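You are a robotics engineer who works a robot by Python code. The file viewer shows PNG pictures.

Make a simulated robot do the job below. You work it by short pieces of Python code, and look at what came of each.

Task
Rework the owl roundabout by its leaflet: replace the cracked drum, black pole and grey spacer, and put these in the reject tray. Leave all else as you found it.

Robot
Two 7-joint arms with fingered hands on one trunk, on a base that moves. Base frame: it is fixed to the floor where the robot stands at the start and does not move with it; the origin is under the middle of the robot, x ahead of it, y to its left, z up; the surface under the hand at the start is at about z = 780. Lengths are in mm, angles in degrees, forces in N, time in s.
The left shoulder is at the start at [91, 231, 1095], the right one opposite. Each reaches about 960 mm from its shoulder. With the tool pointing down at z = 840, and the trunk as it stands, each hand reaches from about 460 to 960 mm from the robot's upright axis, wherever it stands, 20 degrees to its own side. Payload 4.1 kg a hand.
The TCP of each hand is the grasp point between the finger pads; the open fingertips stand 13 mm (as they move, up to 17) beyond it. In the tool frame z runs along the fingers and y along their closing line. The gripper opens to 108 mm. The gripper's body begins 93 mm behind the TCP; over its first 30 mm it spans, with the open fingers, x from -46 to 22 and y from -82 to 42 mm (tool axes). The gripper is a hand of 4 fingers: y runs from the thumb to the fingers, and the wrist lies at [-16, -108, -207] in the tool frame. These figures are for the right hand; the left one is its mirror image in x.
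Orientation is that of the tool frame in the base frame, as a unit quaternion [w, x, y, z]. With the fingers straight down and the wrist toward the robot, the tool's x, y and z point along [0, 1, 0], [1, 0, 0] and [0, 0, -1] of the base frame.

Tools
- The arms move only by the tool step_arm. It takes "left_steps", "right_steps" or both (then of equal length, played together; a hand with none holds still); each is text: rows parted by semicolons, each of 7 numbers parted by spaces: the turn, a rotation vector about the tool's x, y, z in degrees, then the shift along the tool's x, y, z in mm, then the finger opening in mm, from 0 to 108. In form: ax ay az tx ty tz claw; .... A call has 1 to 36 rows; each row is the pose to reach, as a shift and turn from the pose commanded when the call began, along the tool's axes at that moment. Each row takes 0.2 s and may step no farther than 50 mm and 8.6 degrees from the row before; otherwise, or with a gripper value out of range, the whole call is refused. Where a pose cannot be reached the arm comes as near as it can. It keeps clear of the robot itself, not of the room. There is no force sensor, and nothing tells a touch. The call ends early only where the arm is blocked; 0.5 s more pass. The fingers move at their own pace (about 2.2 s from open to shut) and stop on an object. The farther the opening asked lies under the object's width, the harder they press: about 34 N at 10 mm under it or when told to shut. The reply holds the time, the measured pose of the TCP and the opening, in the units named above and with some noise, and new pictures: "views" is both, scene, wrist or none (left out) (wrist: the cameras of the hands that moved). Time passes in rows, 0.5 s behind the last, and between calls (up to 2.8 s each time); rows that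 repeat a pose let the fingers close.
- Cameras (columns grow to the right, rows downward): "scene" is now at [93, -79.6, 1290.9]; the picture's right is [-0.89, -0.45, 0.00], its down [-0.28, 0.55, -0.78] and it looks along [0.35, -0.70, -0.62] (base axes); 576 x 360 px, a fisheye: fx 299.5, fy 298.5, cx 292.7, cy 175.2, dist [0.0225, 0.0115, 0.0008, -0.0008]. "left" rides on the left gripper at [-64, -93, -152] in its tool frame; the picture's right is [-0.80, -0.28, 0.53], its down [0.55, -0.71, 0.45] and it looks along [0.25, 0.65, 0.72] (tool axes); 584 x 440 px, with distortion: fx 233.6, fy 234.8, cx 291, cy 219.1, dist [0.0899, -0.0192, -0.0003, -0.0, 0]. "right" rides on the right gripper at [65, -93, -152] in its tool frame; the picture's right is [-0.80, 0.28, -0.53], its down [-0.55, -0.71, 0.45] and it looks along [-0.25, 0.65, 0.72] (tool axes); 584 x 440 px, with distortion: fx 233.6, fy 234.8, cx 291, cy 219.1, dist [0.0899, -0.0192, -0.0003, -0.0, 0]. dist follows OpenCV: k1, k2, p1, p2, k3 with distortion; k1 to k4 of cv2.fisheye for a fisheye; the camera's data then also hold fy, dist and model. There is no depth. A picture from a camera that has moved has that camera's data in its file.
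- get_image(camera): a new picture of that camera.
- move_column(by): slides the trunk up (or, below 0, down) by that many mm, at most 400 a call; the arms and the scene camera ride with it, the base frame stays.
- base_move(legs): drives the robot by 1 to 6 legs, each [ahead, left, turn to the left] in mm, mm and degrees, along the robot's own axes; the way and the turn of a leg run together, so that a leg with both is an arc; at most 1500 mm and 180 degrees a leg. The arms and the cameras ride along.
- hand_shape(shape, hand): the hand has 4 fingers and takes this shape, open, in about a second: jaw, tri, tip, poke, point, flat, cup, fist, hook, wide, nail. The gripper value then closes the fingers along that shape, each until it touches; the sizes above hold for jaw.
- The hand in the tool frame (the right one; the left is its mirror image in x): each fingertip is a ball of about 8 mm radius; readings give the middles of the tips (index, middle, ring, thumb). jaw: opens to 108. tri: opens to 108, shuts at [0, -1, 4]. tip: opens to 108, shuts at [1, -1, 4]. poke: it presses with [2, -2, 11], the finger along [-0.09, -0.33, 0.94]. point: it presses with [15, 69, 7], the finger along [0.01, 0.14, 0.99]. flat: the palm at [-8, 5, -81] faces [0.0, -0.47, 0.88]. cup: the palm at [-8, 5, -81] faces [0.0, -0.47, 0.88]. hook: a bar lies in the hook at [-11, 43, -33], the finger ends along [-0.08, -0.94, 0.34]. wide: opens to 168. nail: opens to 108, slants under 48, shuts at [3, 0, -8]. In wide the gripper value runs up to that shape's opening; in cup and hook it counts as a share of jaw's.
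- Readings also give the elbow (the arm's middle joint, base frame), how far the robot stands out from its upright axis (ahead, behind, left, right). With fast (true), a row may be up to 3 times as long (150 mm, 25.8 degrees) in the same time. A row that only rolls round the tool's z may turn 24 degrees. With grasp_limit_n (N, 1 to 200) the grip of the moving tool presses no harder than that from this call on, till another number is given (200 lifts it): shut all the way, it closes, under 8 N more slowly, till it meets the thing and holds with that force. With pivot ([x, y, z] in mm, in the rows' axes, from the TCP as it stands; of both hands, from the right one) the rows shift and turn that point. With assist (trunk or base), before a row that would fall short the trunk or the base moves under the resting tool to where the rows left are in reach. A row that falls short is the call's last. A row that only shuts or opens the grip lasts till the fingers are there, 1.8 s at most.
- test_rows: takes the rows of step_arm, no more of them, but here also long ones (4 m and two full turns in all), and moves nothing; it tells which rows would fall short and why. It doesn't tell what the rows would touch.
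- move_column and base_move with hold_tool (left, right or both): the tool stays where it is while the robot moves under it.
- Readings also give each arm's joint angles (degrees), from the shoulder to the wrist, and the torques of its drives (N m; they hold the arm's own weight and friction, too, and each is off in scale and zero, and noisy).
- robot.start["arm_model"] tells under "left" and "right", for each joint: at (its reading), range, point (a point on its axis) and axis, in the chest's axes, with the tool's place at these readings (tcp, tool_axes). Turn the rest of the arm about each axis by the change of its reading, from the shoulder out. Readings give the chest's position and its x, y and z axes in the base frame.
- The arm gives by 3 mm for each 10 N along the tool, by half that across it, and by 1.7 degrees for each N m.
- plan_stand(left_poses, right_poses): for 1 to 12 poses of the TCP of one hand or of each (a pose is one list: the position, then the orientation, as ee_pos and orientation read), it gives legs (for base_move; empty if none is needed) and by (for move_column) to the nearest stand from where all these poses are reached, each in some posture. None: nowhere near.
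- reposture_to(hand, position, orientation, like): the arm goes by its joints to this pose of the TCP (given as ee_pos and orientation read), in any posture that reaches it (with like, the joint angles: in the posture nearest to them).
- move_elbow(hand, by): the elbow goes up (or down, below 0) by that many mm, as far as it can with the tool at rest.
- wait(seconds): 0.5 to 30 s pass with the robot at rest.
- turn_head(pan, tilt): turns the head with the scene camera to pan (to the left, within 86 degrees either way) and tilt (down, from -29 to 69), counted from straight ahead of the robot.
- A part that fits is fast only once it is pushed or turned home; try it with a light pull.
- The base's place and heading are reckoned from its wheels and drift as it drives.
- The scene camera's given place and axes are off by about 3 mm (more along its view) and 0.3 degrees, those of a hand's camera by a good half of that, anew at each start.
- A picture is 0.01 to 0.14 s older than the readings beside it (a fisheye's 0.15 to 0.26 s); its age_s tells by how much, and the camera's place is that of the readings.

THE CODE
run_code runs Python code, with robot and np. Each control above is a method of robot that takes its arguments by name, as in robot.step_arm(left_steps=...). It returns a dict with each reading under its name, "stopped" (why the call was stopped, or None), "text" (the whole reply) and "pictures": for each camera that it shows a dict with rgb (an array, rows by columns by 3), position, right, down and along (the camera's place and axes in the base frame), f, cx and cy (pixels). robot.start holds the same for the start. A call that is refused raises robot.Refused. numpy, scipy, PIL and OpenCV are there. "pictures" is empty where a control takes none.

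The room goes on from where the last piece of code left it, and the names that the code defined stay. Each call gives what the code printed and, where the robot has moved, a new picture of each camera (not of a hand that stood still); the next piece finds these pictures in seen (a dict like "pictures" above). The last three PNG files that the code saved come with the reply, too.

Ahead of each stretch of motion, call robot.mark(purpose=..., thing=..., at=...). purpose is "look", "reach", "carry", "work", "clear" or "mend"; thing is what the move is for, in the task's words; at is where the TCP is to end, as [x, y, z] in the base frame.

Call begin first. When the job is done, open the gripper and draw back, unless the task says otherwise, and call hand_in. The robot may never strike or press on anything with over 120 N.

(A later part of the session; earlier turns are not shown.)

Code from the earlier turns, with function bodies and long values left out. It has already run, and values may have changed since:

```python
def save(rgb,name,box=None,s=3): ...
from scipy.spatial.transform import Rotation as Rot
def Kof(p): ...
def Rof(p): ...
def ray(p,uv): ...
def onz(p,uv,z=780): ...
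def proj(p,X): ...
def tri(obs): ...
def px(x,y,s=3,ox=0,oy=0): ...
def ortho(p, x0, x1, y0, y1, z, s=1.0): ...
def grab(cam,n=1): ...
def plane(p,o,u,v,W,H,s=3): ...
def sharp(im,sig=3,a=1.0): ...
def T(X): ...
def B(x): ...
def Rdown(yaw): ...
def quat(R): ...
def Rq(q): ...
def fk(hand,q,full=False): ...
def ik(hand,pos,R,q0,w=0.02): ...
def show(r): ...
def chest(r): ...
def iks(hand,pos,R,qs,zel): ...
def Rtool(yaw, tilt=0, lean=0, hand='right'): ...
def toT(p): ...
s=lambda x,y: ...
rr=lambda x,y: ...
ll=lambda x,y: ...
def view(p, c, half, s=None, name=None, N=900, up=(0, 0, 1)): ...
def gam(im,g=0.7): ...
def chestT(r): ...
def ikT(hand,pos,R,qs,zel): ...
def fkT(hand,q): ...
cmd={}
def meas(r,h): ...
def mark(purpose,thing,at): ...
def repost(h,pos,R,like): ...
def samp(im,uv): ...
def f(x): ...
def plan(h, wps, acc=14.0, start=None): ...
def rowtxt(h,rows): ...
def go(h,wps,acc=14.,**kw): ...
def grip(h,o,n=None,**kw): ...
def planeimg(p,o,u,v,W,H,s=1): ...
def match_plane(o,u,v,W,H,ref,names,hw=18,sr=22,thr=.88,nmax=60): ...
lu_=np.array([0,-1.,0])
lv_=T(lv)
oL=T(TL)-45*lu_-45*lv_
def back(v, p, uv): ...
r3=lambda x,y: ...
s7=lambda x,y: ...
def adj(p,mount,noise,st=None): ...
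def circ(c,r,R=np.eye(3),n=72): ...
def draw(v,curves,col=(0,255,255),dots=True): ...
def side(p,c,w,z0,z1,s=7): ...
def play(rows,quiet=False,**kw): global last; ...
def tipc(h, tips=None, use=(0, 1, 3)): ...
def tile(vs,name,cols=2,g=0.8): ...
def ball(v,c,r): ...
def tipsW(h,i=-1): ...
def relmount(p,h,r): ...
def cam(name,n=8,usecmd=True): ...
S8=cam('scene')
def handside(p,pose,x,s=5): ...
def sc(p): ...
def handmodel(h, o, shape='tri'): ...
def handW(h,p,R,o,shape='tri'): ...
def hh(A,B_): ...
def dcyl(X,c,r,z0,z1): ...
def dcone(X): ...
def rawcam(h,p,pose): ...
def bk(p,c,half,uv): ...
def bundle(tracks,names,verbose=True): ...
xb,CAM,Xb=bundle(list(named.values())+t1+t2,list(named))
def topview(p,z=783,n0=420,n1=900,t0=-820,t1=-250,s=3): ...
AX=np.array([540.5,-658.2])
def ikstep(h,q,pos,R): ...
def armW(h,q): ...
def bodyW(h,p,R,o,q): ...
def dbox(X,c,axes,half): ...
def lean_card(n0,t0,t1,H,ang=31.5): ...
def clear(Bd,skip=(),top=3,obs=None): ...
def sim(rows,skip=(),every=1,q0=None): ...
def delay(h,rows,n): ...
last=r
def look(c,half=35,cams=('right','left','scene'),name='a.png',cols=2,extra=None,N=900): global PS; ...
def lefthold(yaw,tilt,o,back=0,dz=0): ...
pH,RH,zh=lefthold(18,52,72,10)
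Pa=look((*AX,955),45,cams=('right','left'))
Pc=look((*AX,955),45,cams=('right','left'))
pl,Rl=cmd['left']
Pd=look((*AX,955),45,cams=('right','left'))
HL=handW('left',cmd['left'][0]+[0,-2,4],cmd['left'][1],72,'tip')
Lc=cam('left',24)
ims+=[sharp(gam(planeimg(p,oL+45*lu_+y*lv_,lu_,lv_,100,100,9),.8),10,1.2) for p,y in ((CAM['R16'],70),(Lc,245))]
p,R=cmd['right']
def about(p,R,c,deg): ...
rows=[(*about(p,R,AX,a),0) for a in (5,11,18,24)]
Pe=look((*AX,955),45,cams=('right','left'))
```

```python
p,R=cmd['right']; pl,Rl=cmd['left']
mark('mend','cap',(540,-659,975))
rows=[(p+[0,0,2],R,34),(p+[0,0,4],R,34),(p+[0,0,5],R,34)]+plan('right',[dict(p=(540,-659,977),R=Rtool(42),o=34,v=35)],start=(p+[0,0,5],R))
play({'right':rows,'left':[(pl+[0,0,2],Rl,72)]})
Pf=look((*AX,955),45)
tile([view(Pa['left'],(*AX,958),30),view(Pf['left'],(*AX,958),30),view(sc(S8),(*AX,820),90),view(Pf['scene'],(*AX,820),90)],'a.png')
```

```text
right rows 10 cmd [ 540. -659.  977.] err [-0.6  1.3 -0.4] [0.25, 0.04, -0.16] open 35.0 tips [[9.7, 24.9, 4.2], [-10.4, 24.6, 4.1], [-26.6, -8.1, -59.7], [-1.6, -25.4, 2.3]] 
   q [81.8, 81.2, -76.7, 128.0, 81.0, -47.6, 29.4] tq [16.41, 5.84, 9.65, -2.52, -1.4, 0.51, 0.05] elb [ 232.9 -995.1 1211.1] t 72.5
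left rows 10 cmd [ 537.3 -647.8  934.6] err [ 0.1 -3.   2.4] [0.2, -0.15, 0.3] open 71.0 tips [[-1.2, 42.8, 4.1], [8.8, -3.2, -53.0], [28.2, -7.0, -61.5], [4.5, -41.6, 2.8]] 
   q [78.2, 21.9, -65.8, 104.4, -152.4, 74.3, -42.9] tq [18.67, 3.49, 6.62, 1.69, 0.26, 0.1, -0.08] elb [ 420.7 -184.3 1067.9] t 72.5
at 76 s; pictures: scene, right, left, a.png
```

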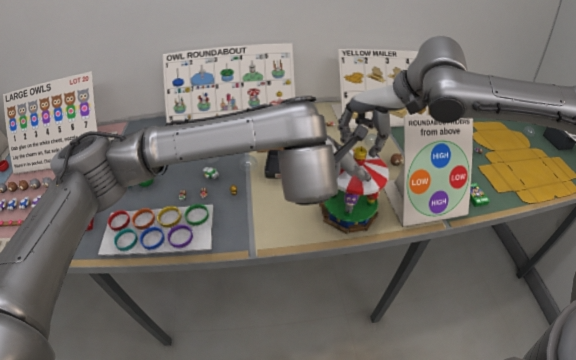

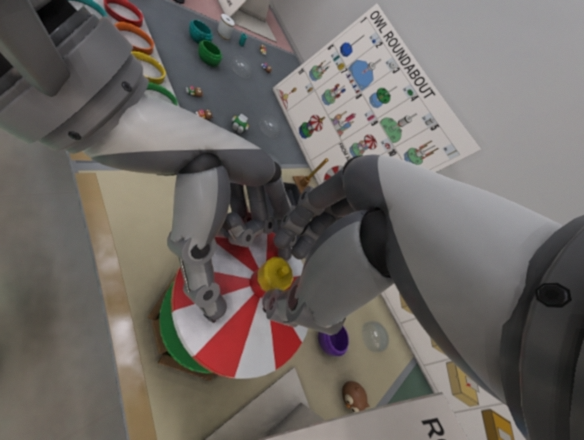

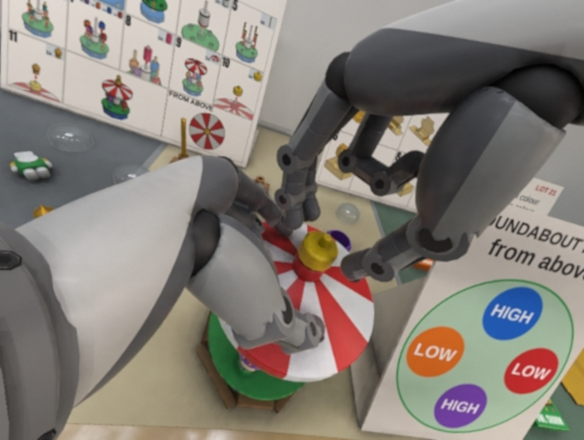

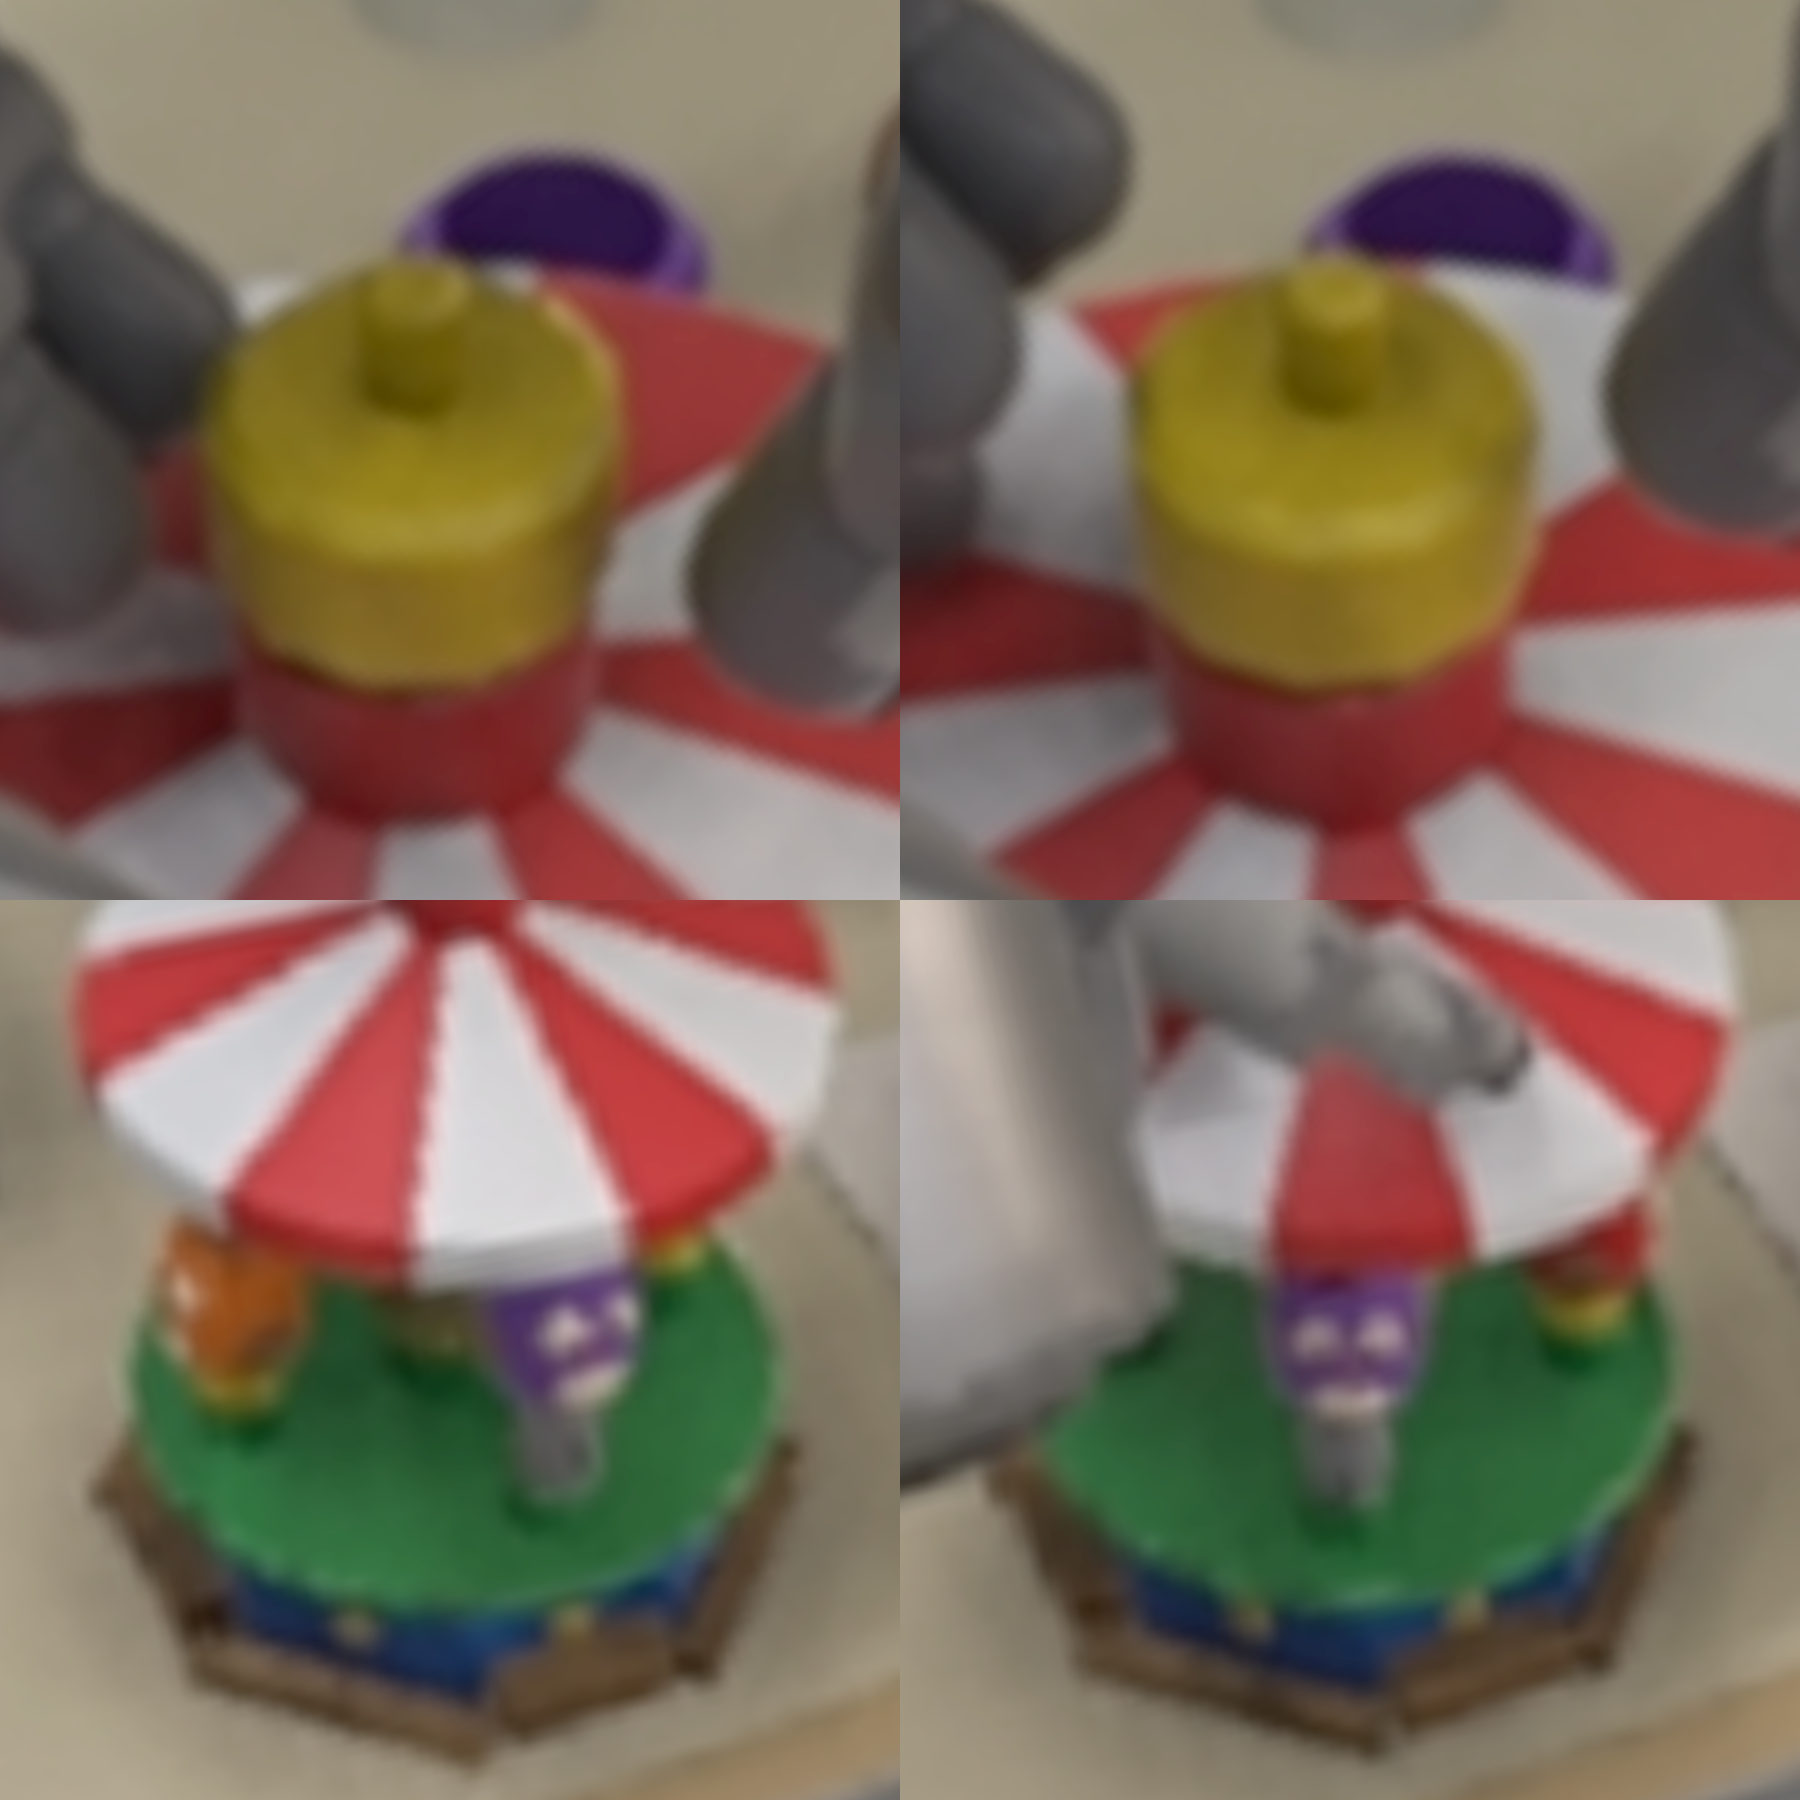

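```python
p,R=cmd['right']; pl,Rl=cmd['left']; pc=np.array([540.0,-659.4,960.5])
mark('mend','cap',pc)
play({'right':plan('right',[dict(p=pc,o=34,v=7)]),'left':[(pl+[0,0,3],Rl,72),(pl+[0,0,5.5],Rl,72)]})
grip('right',0,26); print(tipc('right'))
Pg=look((*AX,955),45,cams=('right','left'))
mark('work','cap',pc)
play({'right':[(*about(pc,R,AX,a),0) for a in (4,9,14)]}); print(tipc('right'))
Ph=look((*AX,955),45,cams=('right','left'))
tile([view(P_[k],(*AX,958),30) for k in ('left','right') for P_ in (Pg,Ph)],'a.png')
```

```text
right rows 3 cmd [ 540.  -659.4  960.5] err [ 0.2 -0.1  0.5] [0.11, -0.04, -0.0] open 35.0 tips [[9.7, 24.9, 4.2], [-10.4, 24.6, 4.1], [-26.6, -8.1, -59.7], [-1.6, -25.4, 2.3]] 
   q [79.9, 80.8, -77.2, 128.1, 78.4, -46.5, 30.0] tq [16.23, 6.28, 9.46, -2.25, -1.35, 0.54, 0.06] elb [ 234.7 -997.  1200.7] t 77.7
left rows 3 cmd [ 537.3 -647.8  940.1] err [-0.7 -0.5 -0.2] [0.27, 0.17, 0.15] open 72.3 tips [[-1.2, 43.6, 4.2], [8.3, -3.8, -51.1], [27.2, -7.4, -60.1], [5.8, -43.9, 3.0]] 
   q [78.4, 22.2, -65.5, 104.6, -151.8, 74.4, -43.0] tq [20.91, 3.91, 9.12, 1.76, -0.53, -0.21, 0.06] elb [ 419.7 -183.3 1071.4] t 77.7
right rows 1 cmd [ 540.  -659.4  960.5] err [ 0.  -0.   0.1] [0.14, 0.07, 0.16] open 18.2 tips [[8.3, 17.0, 4.2], [-10.4, 15.8, 3.5], [-27.2, -8.7, -64.7], [-0.6, -17.8, 2.7]] 
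   q [79.9, 80.8, -77.2, 128.1, 78.4, -46.4, 29.9] tq [16.97, 6.35, 9.84, -2.82, -1.45, 0.71, 0.05] elb [ 234.7 -997.  1200.7] t 79.2
(array([0.5, 0.4]), np.float64(10.402409617894985), np.float64(-3.466666666666667))
right rows 3 cmd [ 540.3 -659.5  960.5] err [-0.5 -0.5  0.1] [0.13, 0.09, 0.2] open 19.1 tips [[8.3, 17.0, 4.2], [-10.8, 16.7, 3.9], [-27.4, -4.2, -72.1], [-0.6, -17.8, 2.7]] 
   q [80.5, 80.0, -75.4, 123.4, 94.9, -45.7, 5.4] tq [16.59, 5.85, 8.92, -2.12, -0.78, 0.66, 0.13] elb [ 241.3 -993.  1204.1] t 80.3
(array([1.3, 0.1]), np.float64(10.644258598162672), np.float64(-3.599999999999999))
at 80 s; pictures: scene, right, a.png
```

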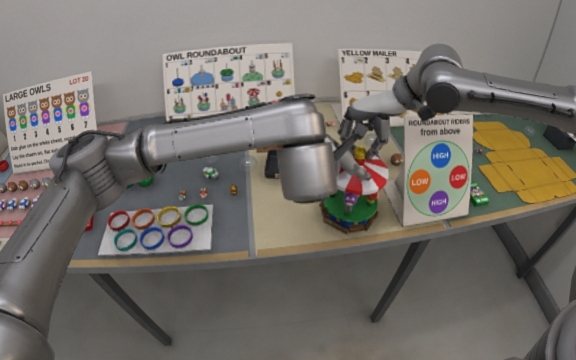

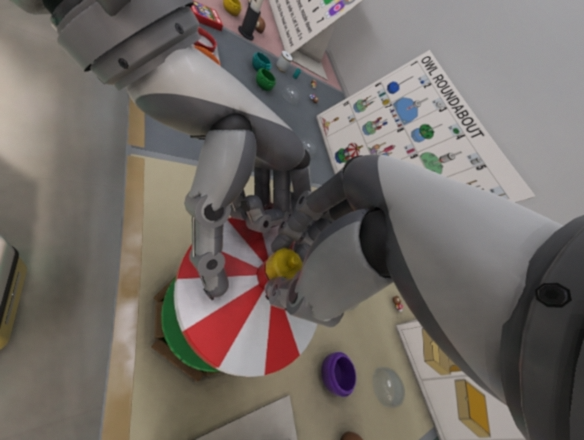

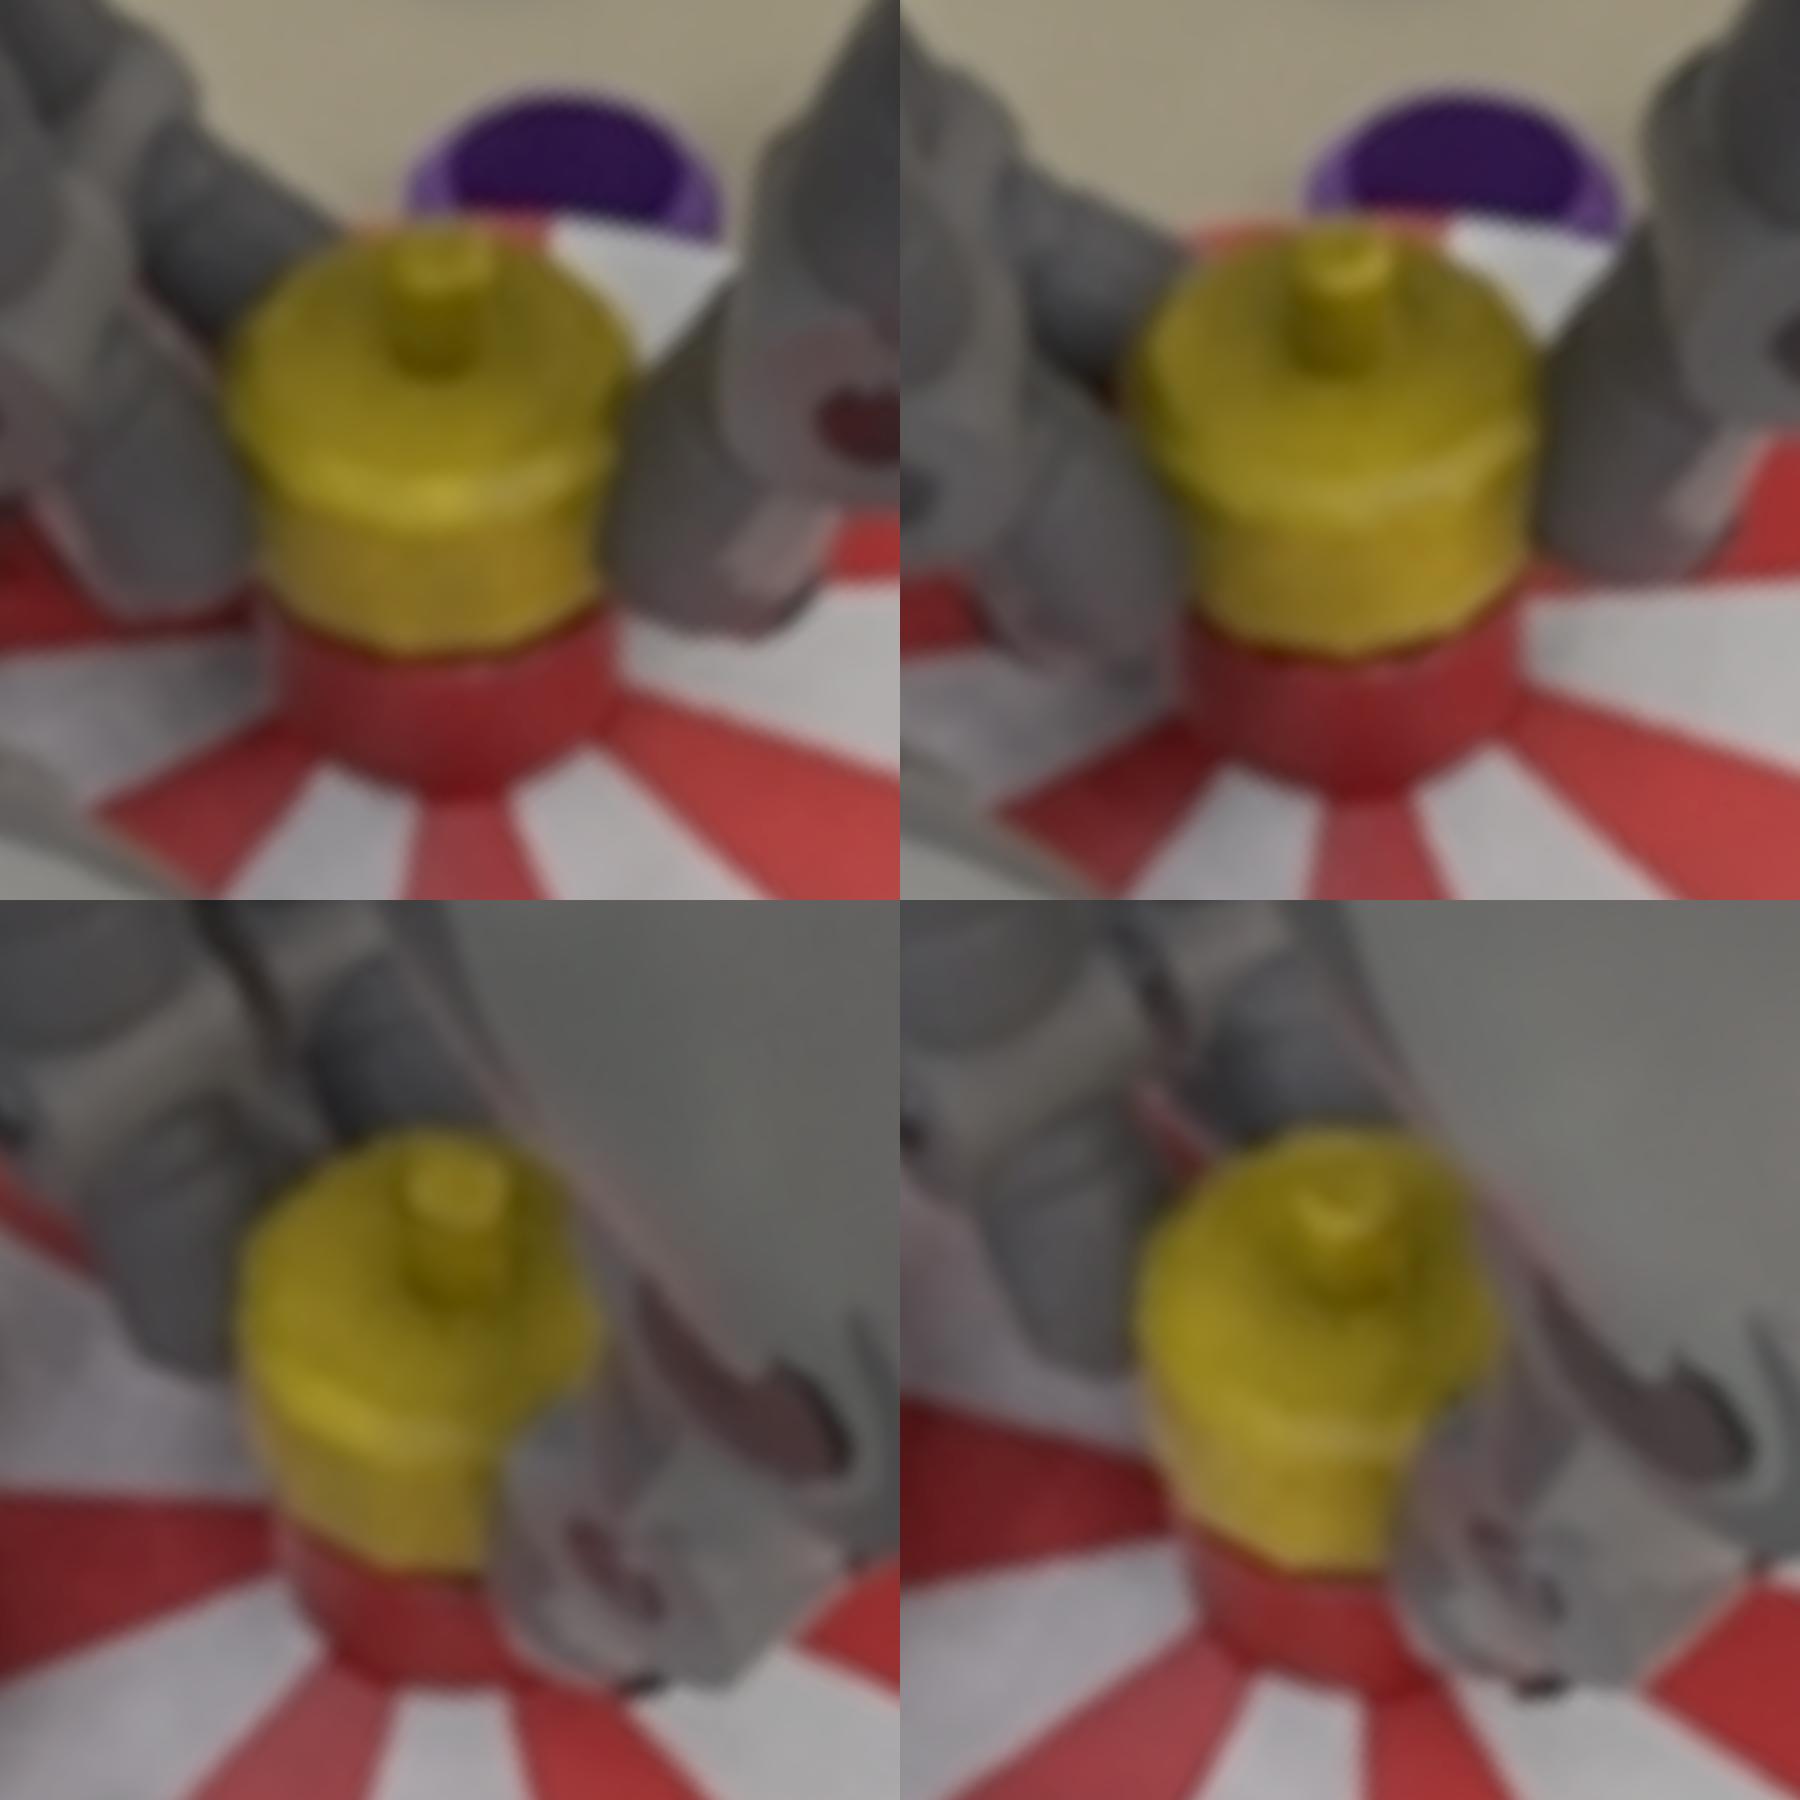

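```python
HL=handW('left',*cmd['left'],72,'tip')
for y in (66,80,95,110,125,140,155):
    q=np.array(last['right_joint angles'])
    for yy in np.arange(56,y+1,5): q,e=ikstep('right',q,cmd['right'][0],Rtool(yy))
    Bd=bodyW('right',cmd['right'][0],Rtool(y),24,q); print(y,hh(Bd,HL),clear(Bd,('axle','canopy'),1),q,round(e,1))
Sh=cam('scene',12)
tile([view(Pf['scene'],(*AX,800),70),view(Sh,(*AX,800),70),view(Pg['left'],(*AX,790),70),view(Ph['left'],(*AX,790),70)],'a.png')
```

```text
66 (np.float64(8.8), 'index', 'middle') [(90.5, 'card', 'thumb')] [ 80.1  78.6 -73.2 119.1 106.2 -48.3 -11.7] 0.0
80 (np.float64(7.3), 'index', 'middle') [(85.1, 'card', 'thumb')] [ 79.4  76.5 -70.6 114.4 115.1 -53.4 -26.8] 0.0
95 (np.float64(7.4), 'index', 'middle') [(78.2, 'card', 'thumb')] [ 78.5  72.7 -67.2 107.3 123.9 -63.2 -45.3] 0.0
110 (np.float64(8.3), 'middle', 'middle') [(74.3, 'card', 'thumb')] [ 78.4  68.4 -65.  100.7 128.8 -73.9 -60.2] 0.0
125 (np.float64(7.2), 'middle', 'middle') [(74.2, 'card', 'thumb')] [ 78.9  63.9 -63.9  95.  131.1 -84.6 -72.9] 0.0
140 (np.float64(8.1), 'middle', 'middle') [(78.1, 'card', 'thumb')] [ 79.9  59.6 -63.4  90.4 131.6 -94.6 -84.4] 0.0
155 (np.float64(12.3), 'middle', 'middle') [(85.3, 'card', 'thumb')] [  80.9   55.6  -63.4   87.3  130.7 -103.6  -95.4] 0.0
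at 80 s; pictures: a.png
```

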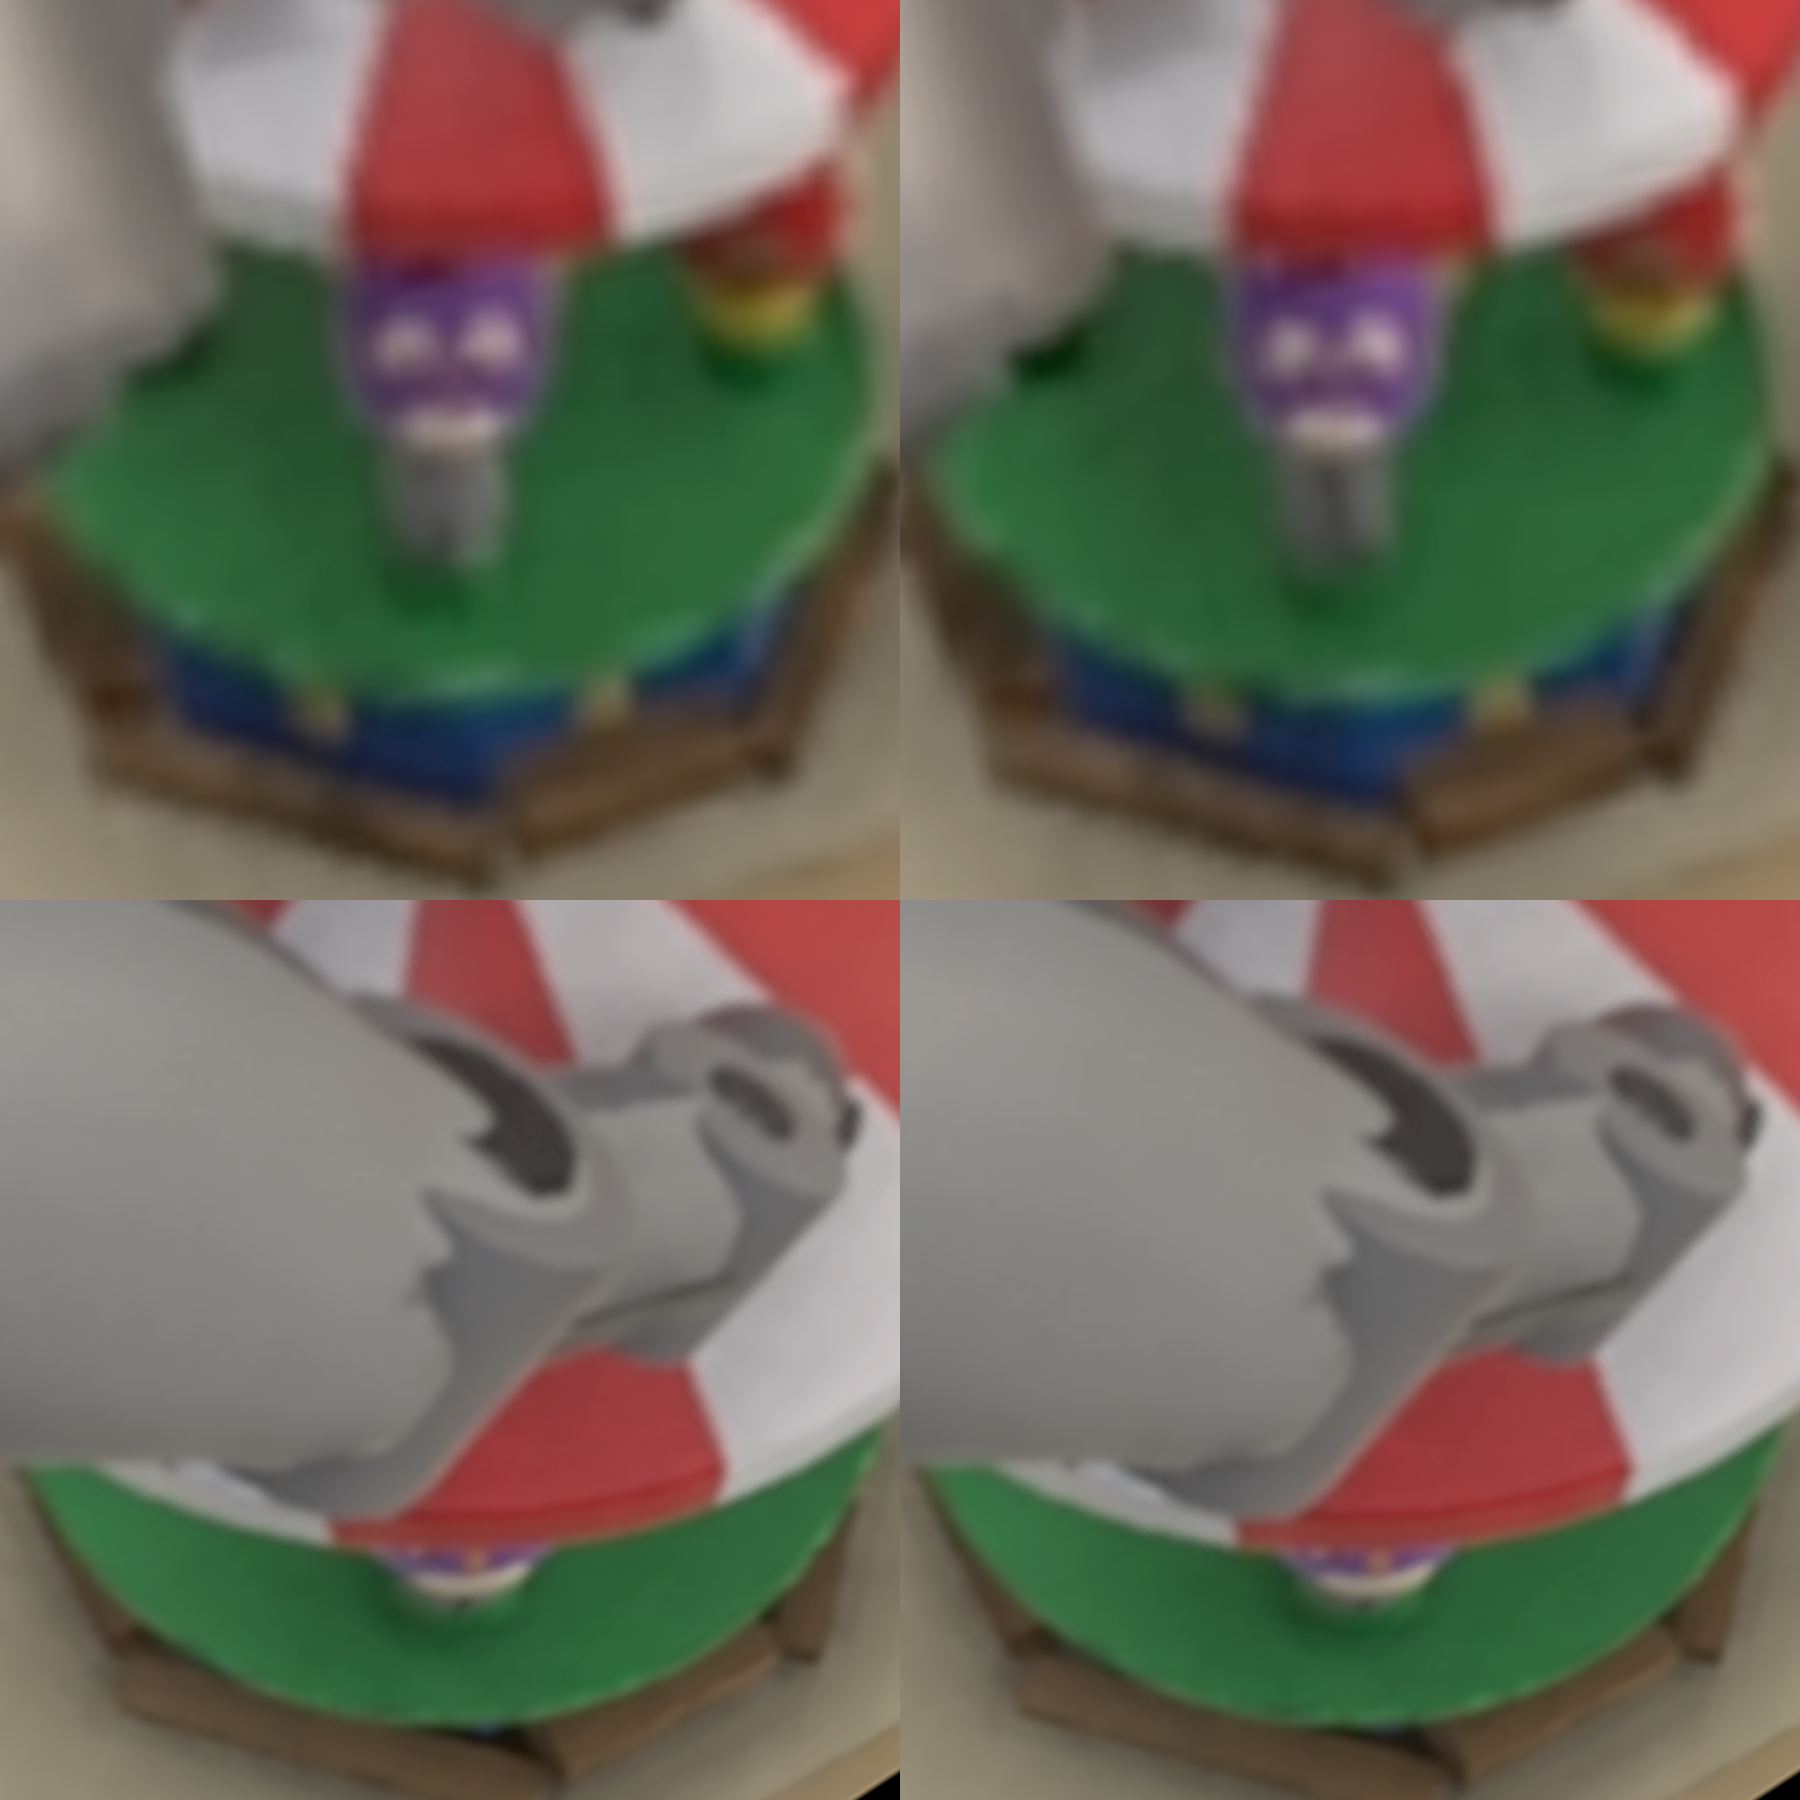

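```python
p,R=cmd['right']; pl,Rl=cmd['left']
mark('work','cap',p+[0,0,2])
rows=[]
for a in (6,18,34,52,70,83,90):
    pp,RR=about(p,R,AX+[0.3,-0.6],a); rows.append((pp+[0,0,2*a/90],RR,0))
rl=plan('left',[dict(p=pl-zh*14+[0,0,3],v=10)])
sim({'right':[(a,b,24) for a,b,c in rows],'left':rl},skip=('axle','canopy'))
play({'right':rows,'left':rl},grasp_limit_n=18); print(tipc('right'))
Pi=look((*AX,955),45,cams=('right','left','scene'))
```

```text
rows 7 arm-arm (12.1, 'index', 'middle', 0)
  right [] q [  80.7   56.7  -63.2   87.7  131.2 -101.   -91.8] elb [ 355.9 -897.1 1162.2]
  left [] q [  78.    24.2  -65.2  107.1 -151.1   74.8  -43. ] elb [ 423.2 -168.9 1070.2]
right rows 7 cmd [ 541.5 -659.3  962.5] err [0.9 0.1 0. ] [0.25, 0.03, 0.05] open 18.2 tips [[9.8, 17.4, 4.4], [-8.9, 17.0, 4.1], [-27.4, -4.2, -72.1], [0.9, -18.0, 3.0]] 
   q [80.7, 57.0, -62.9, 88.2, 131.0, -101.1, -91.6] tq [23.95, 8.53, 10.37, -1.22, -0.05, -0.56, 0.18] elb [ 352.2 -896.2 1162.6] t 83.0
left rows 7 cmd [ 533.  -634.5  943.1] err [-0.3  0.3 -0.9] [0.27, 0.17, 0.15] open 72.3 tips [[-1.2, 43.6, 4.2], [8.3, -3.8, -51.1], [27.2, -7.4, -60.1], [5.8, -43.9, 3.0]] 
   q [78.1, 24.2, -65.3, 107.5, -151.3, 75.3, -42.6] tq [21.25, 3.84, 9.19, 2.27, -0.57, -0.19, 0.12] elb [ 420.4 -167.8 1070.2] t 83.0
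(array([-1.1, -0.2]), np.float64(10.84422737035969), np.float64(-3.8333333333333326))
at 83 s; pictures: scene, right, left, a.png
```

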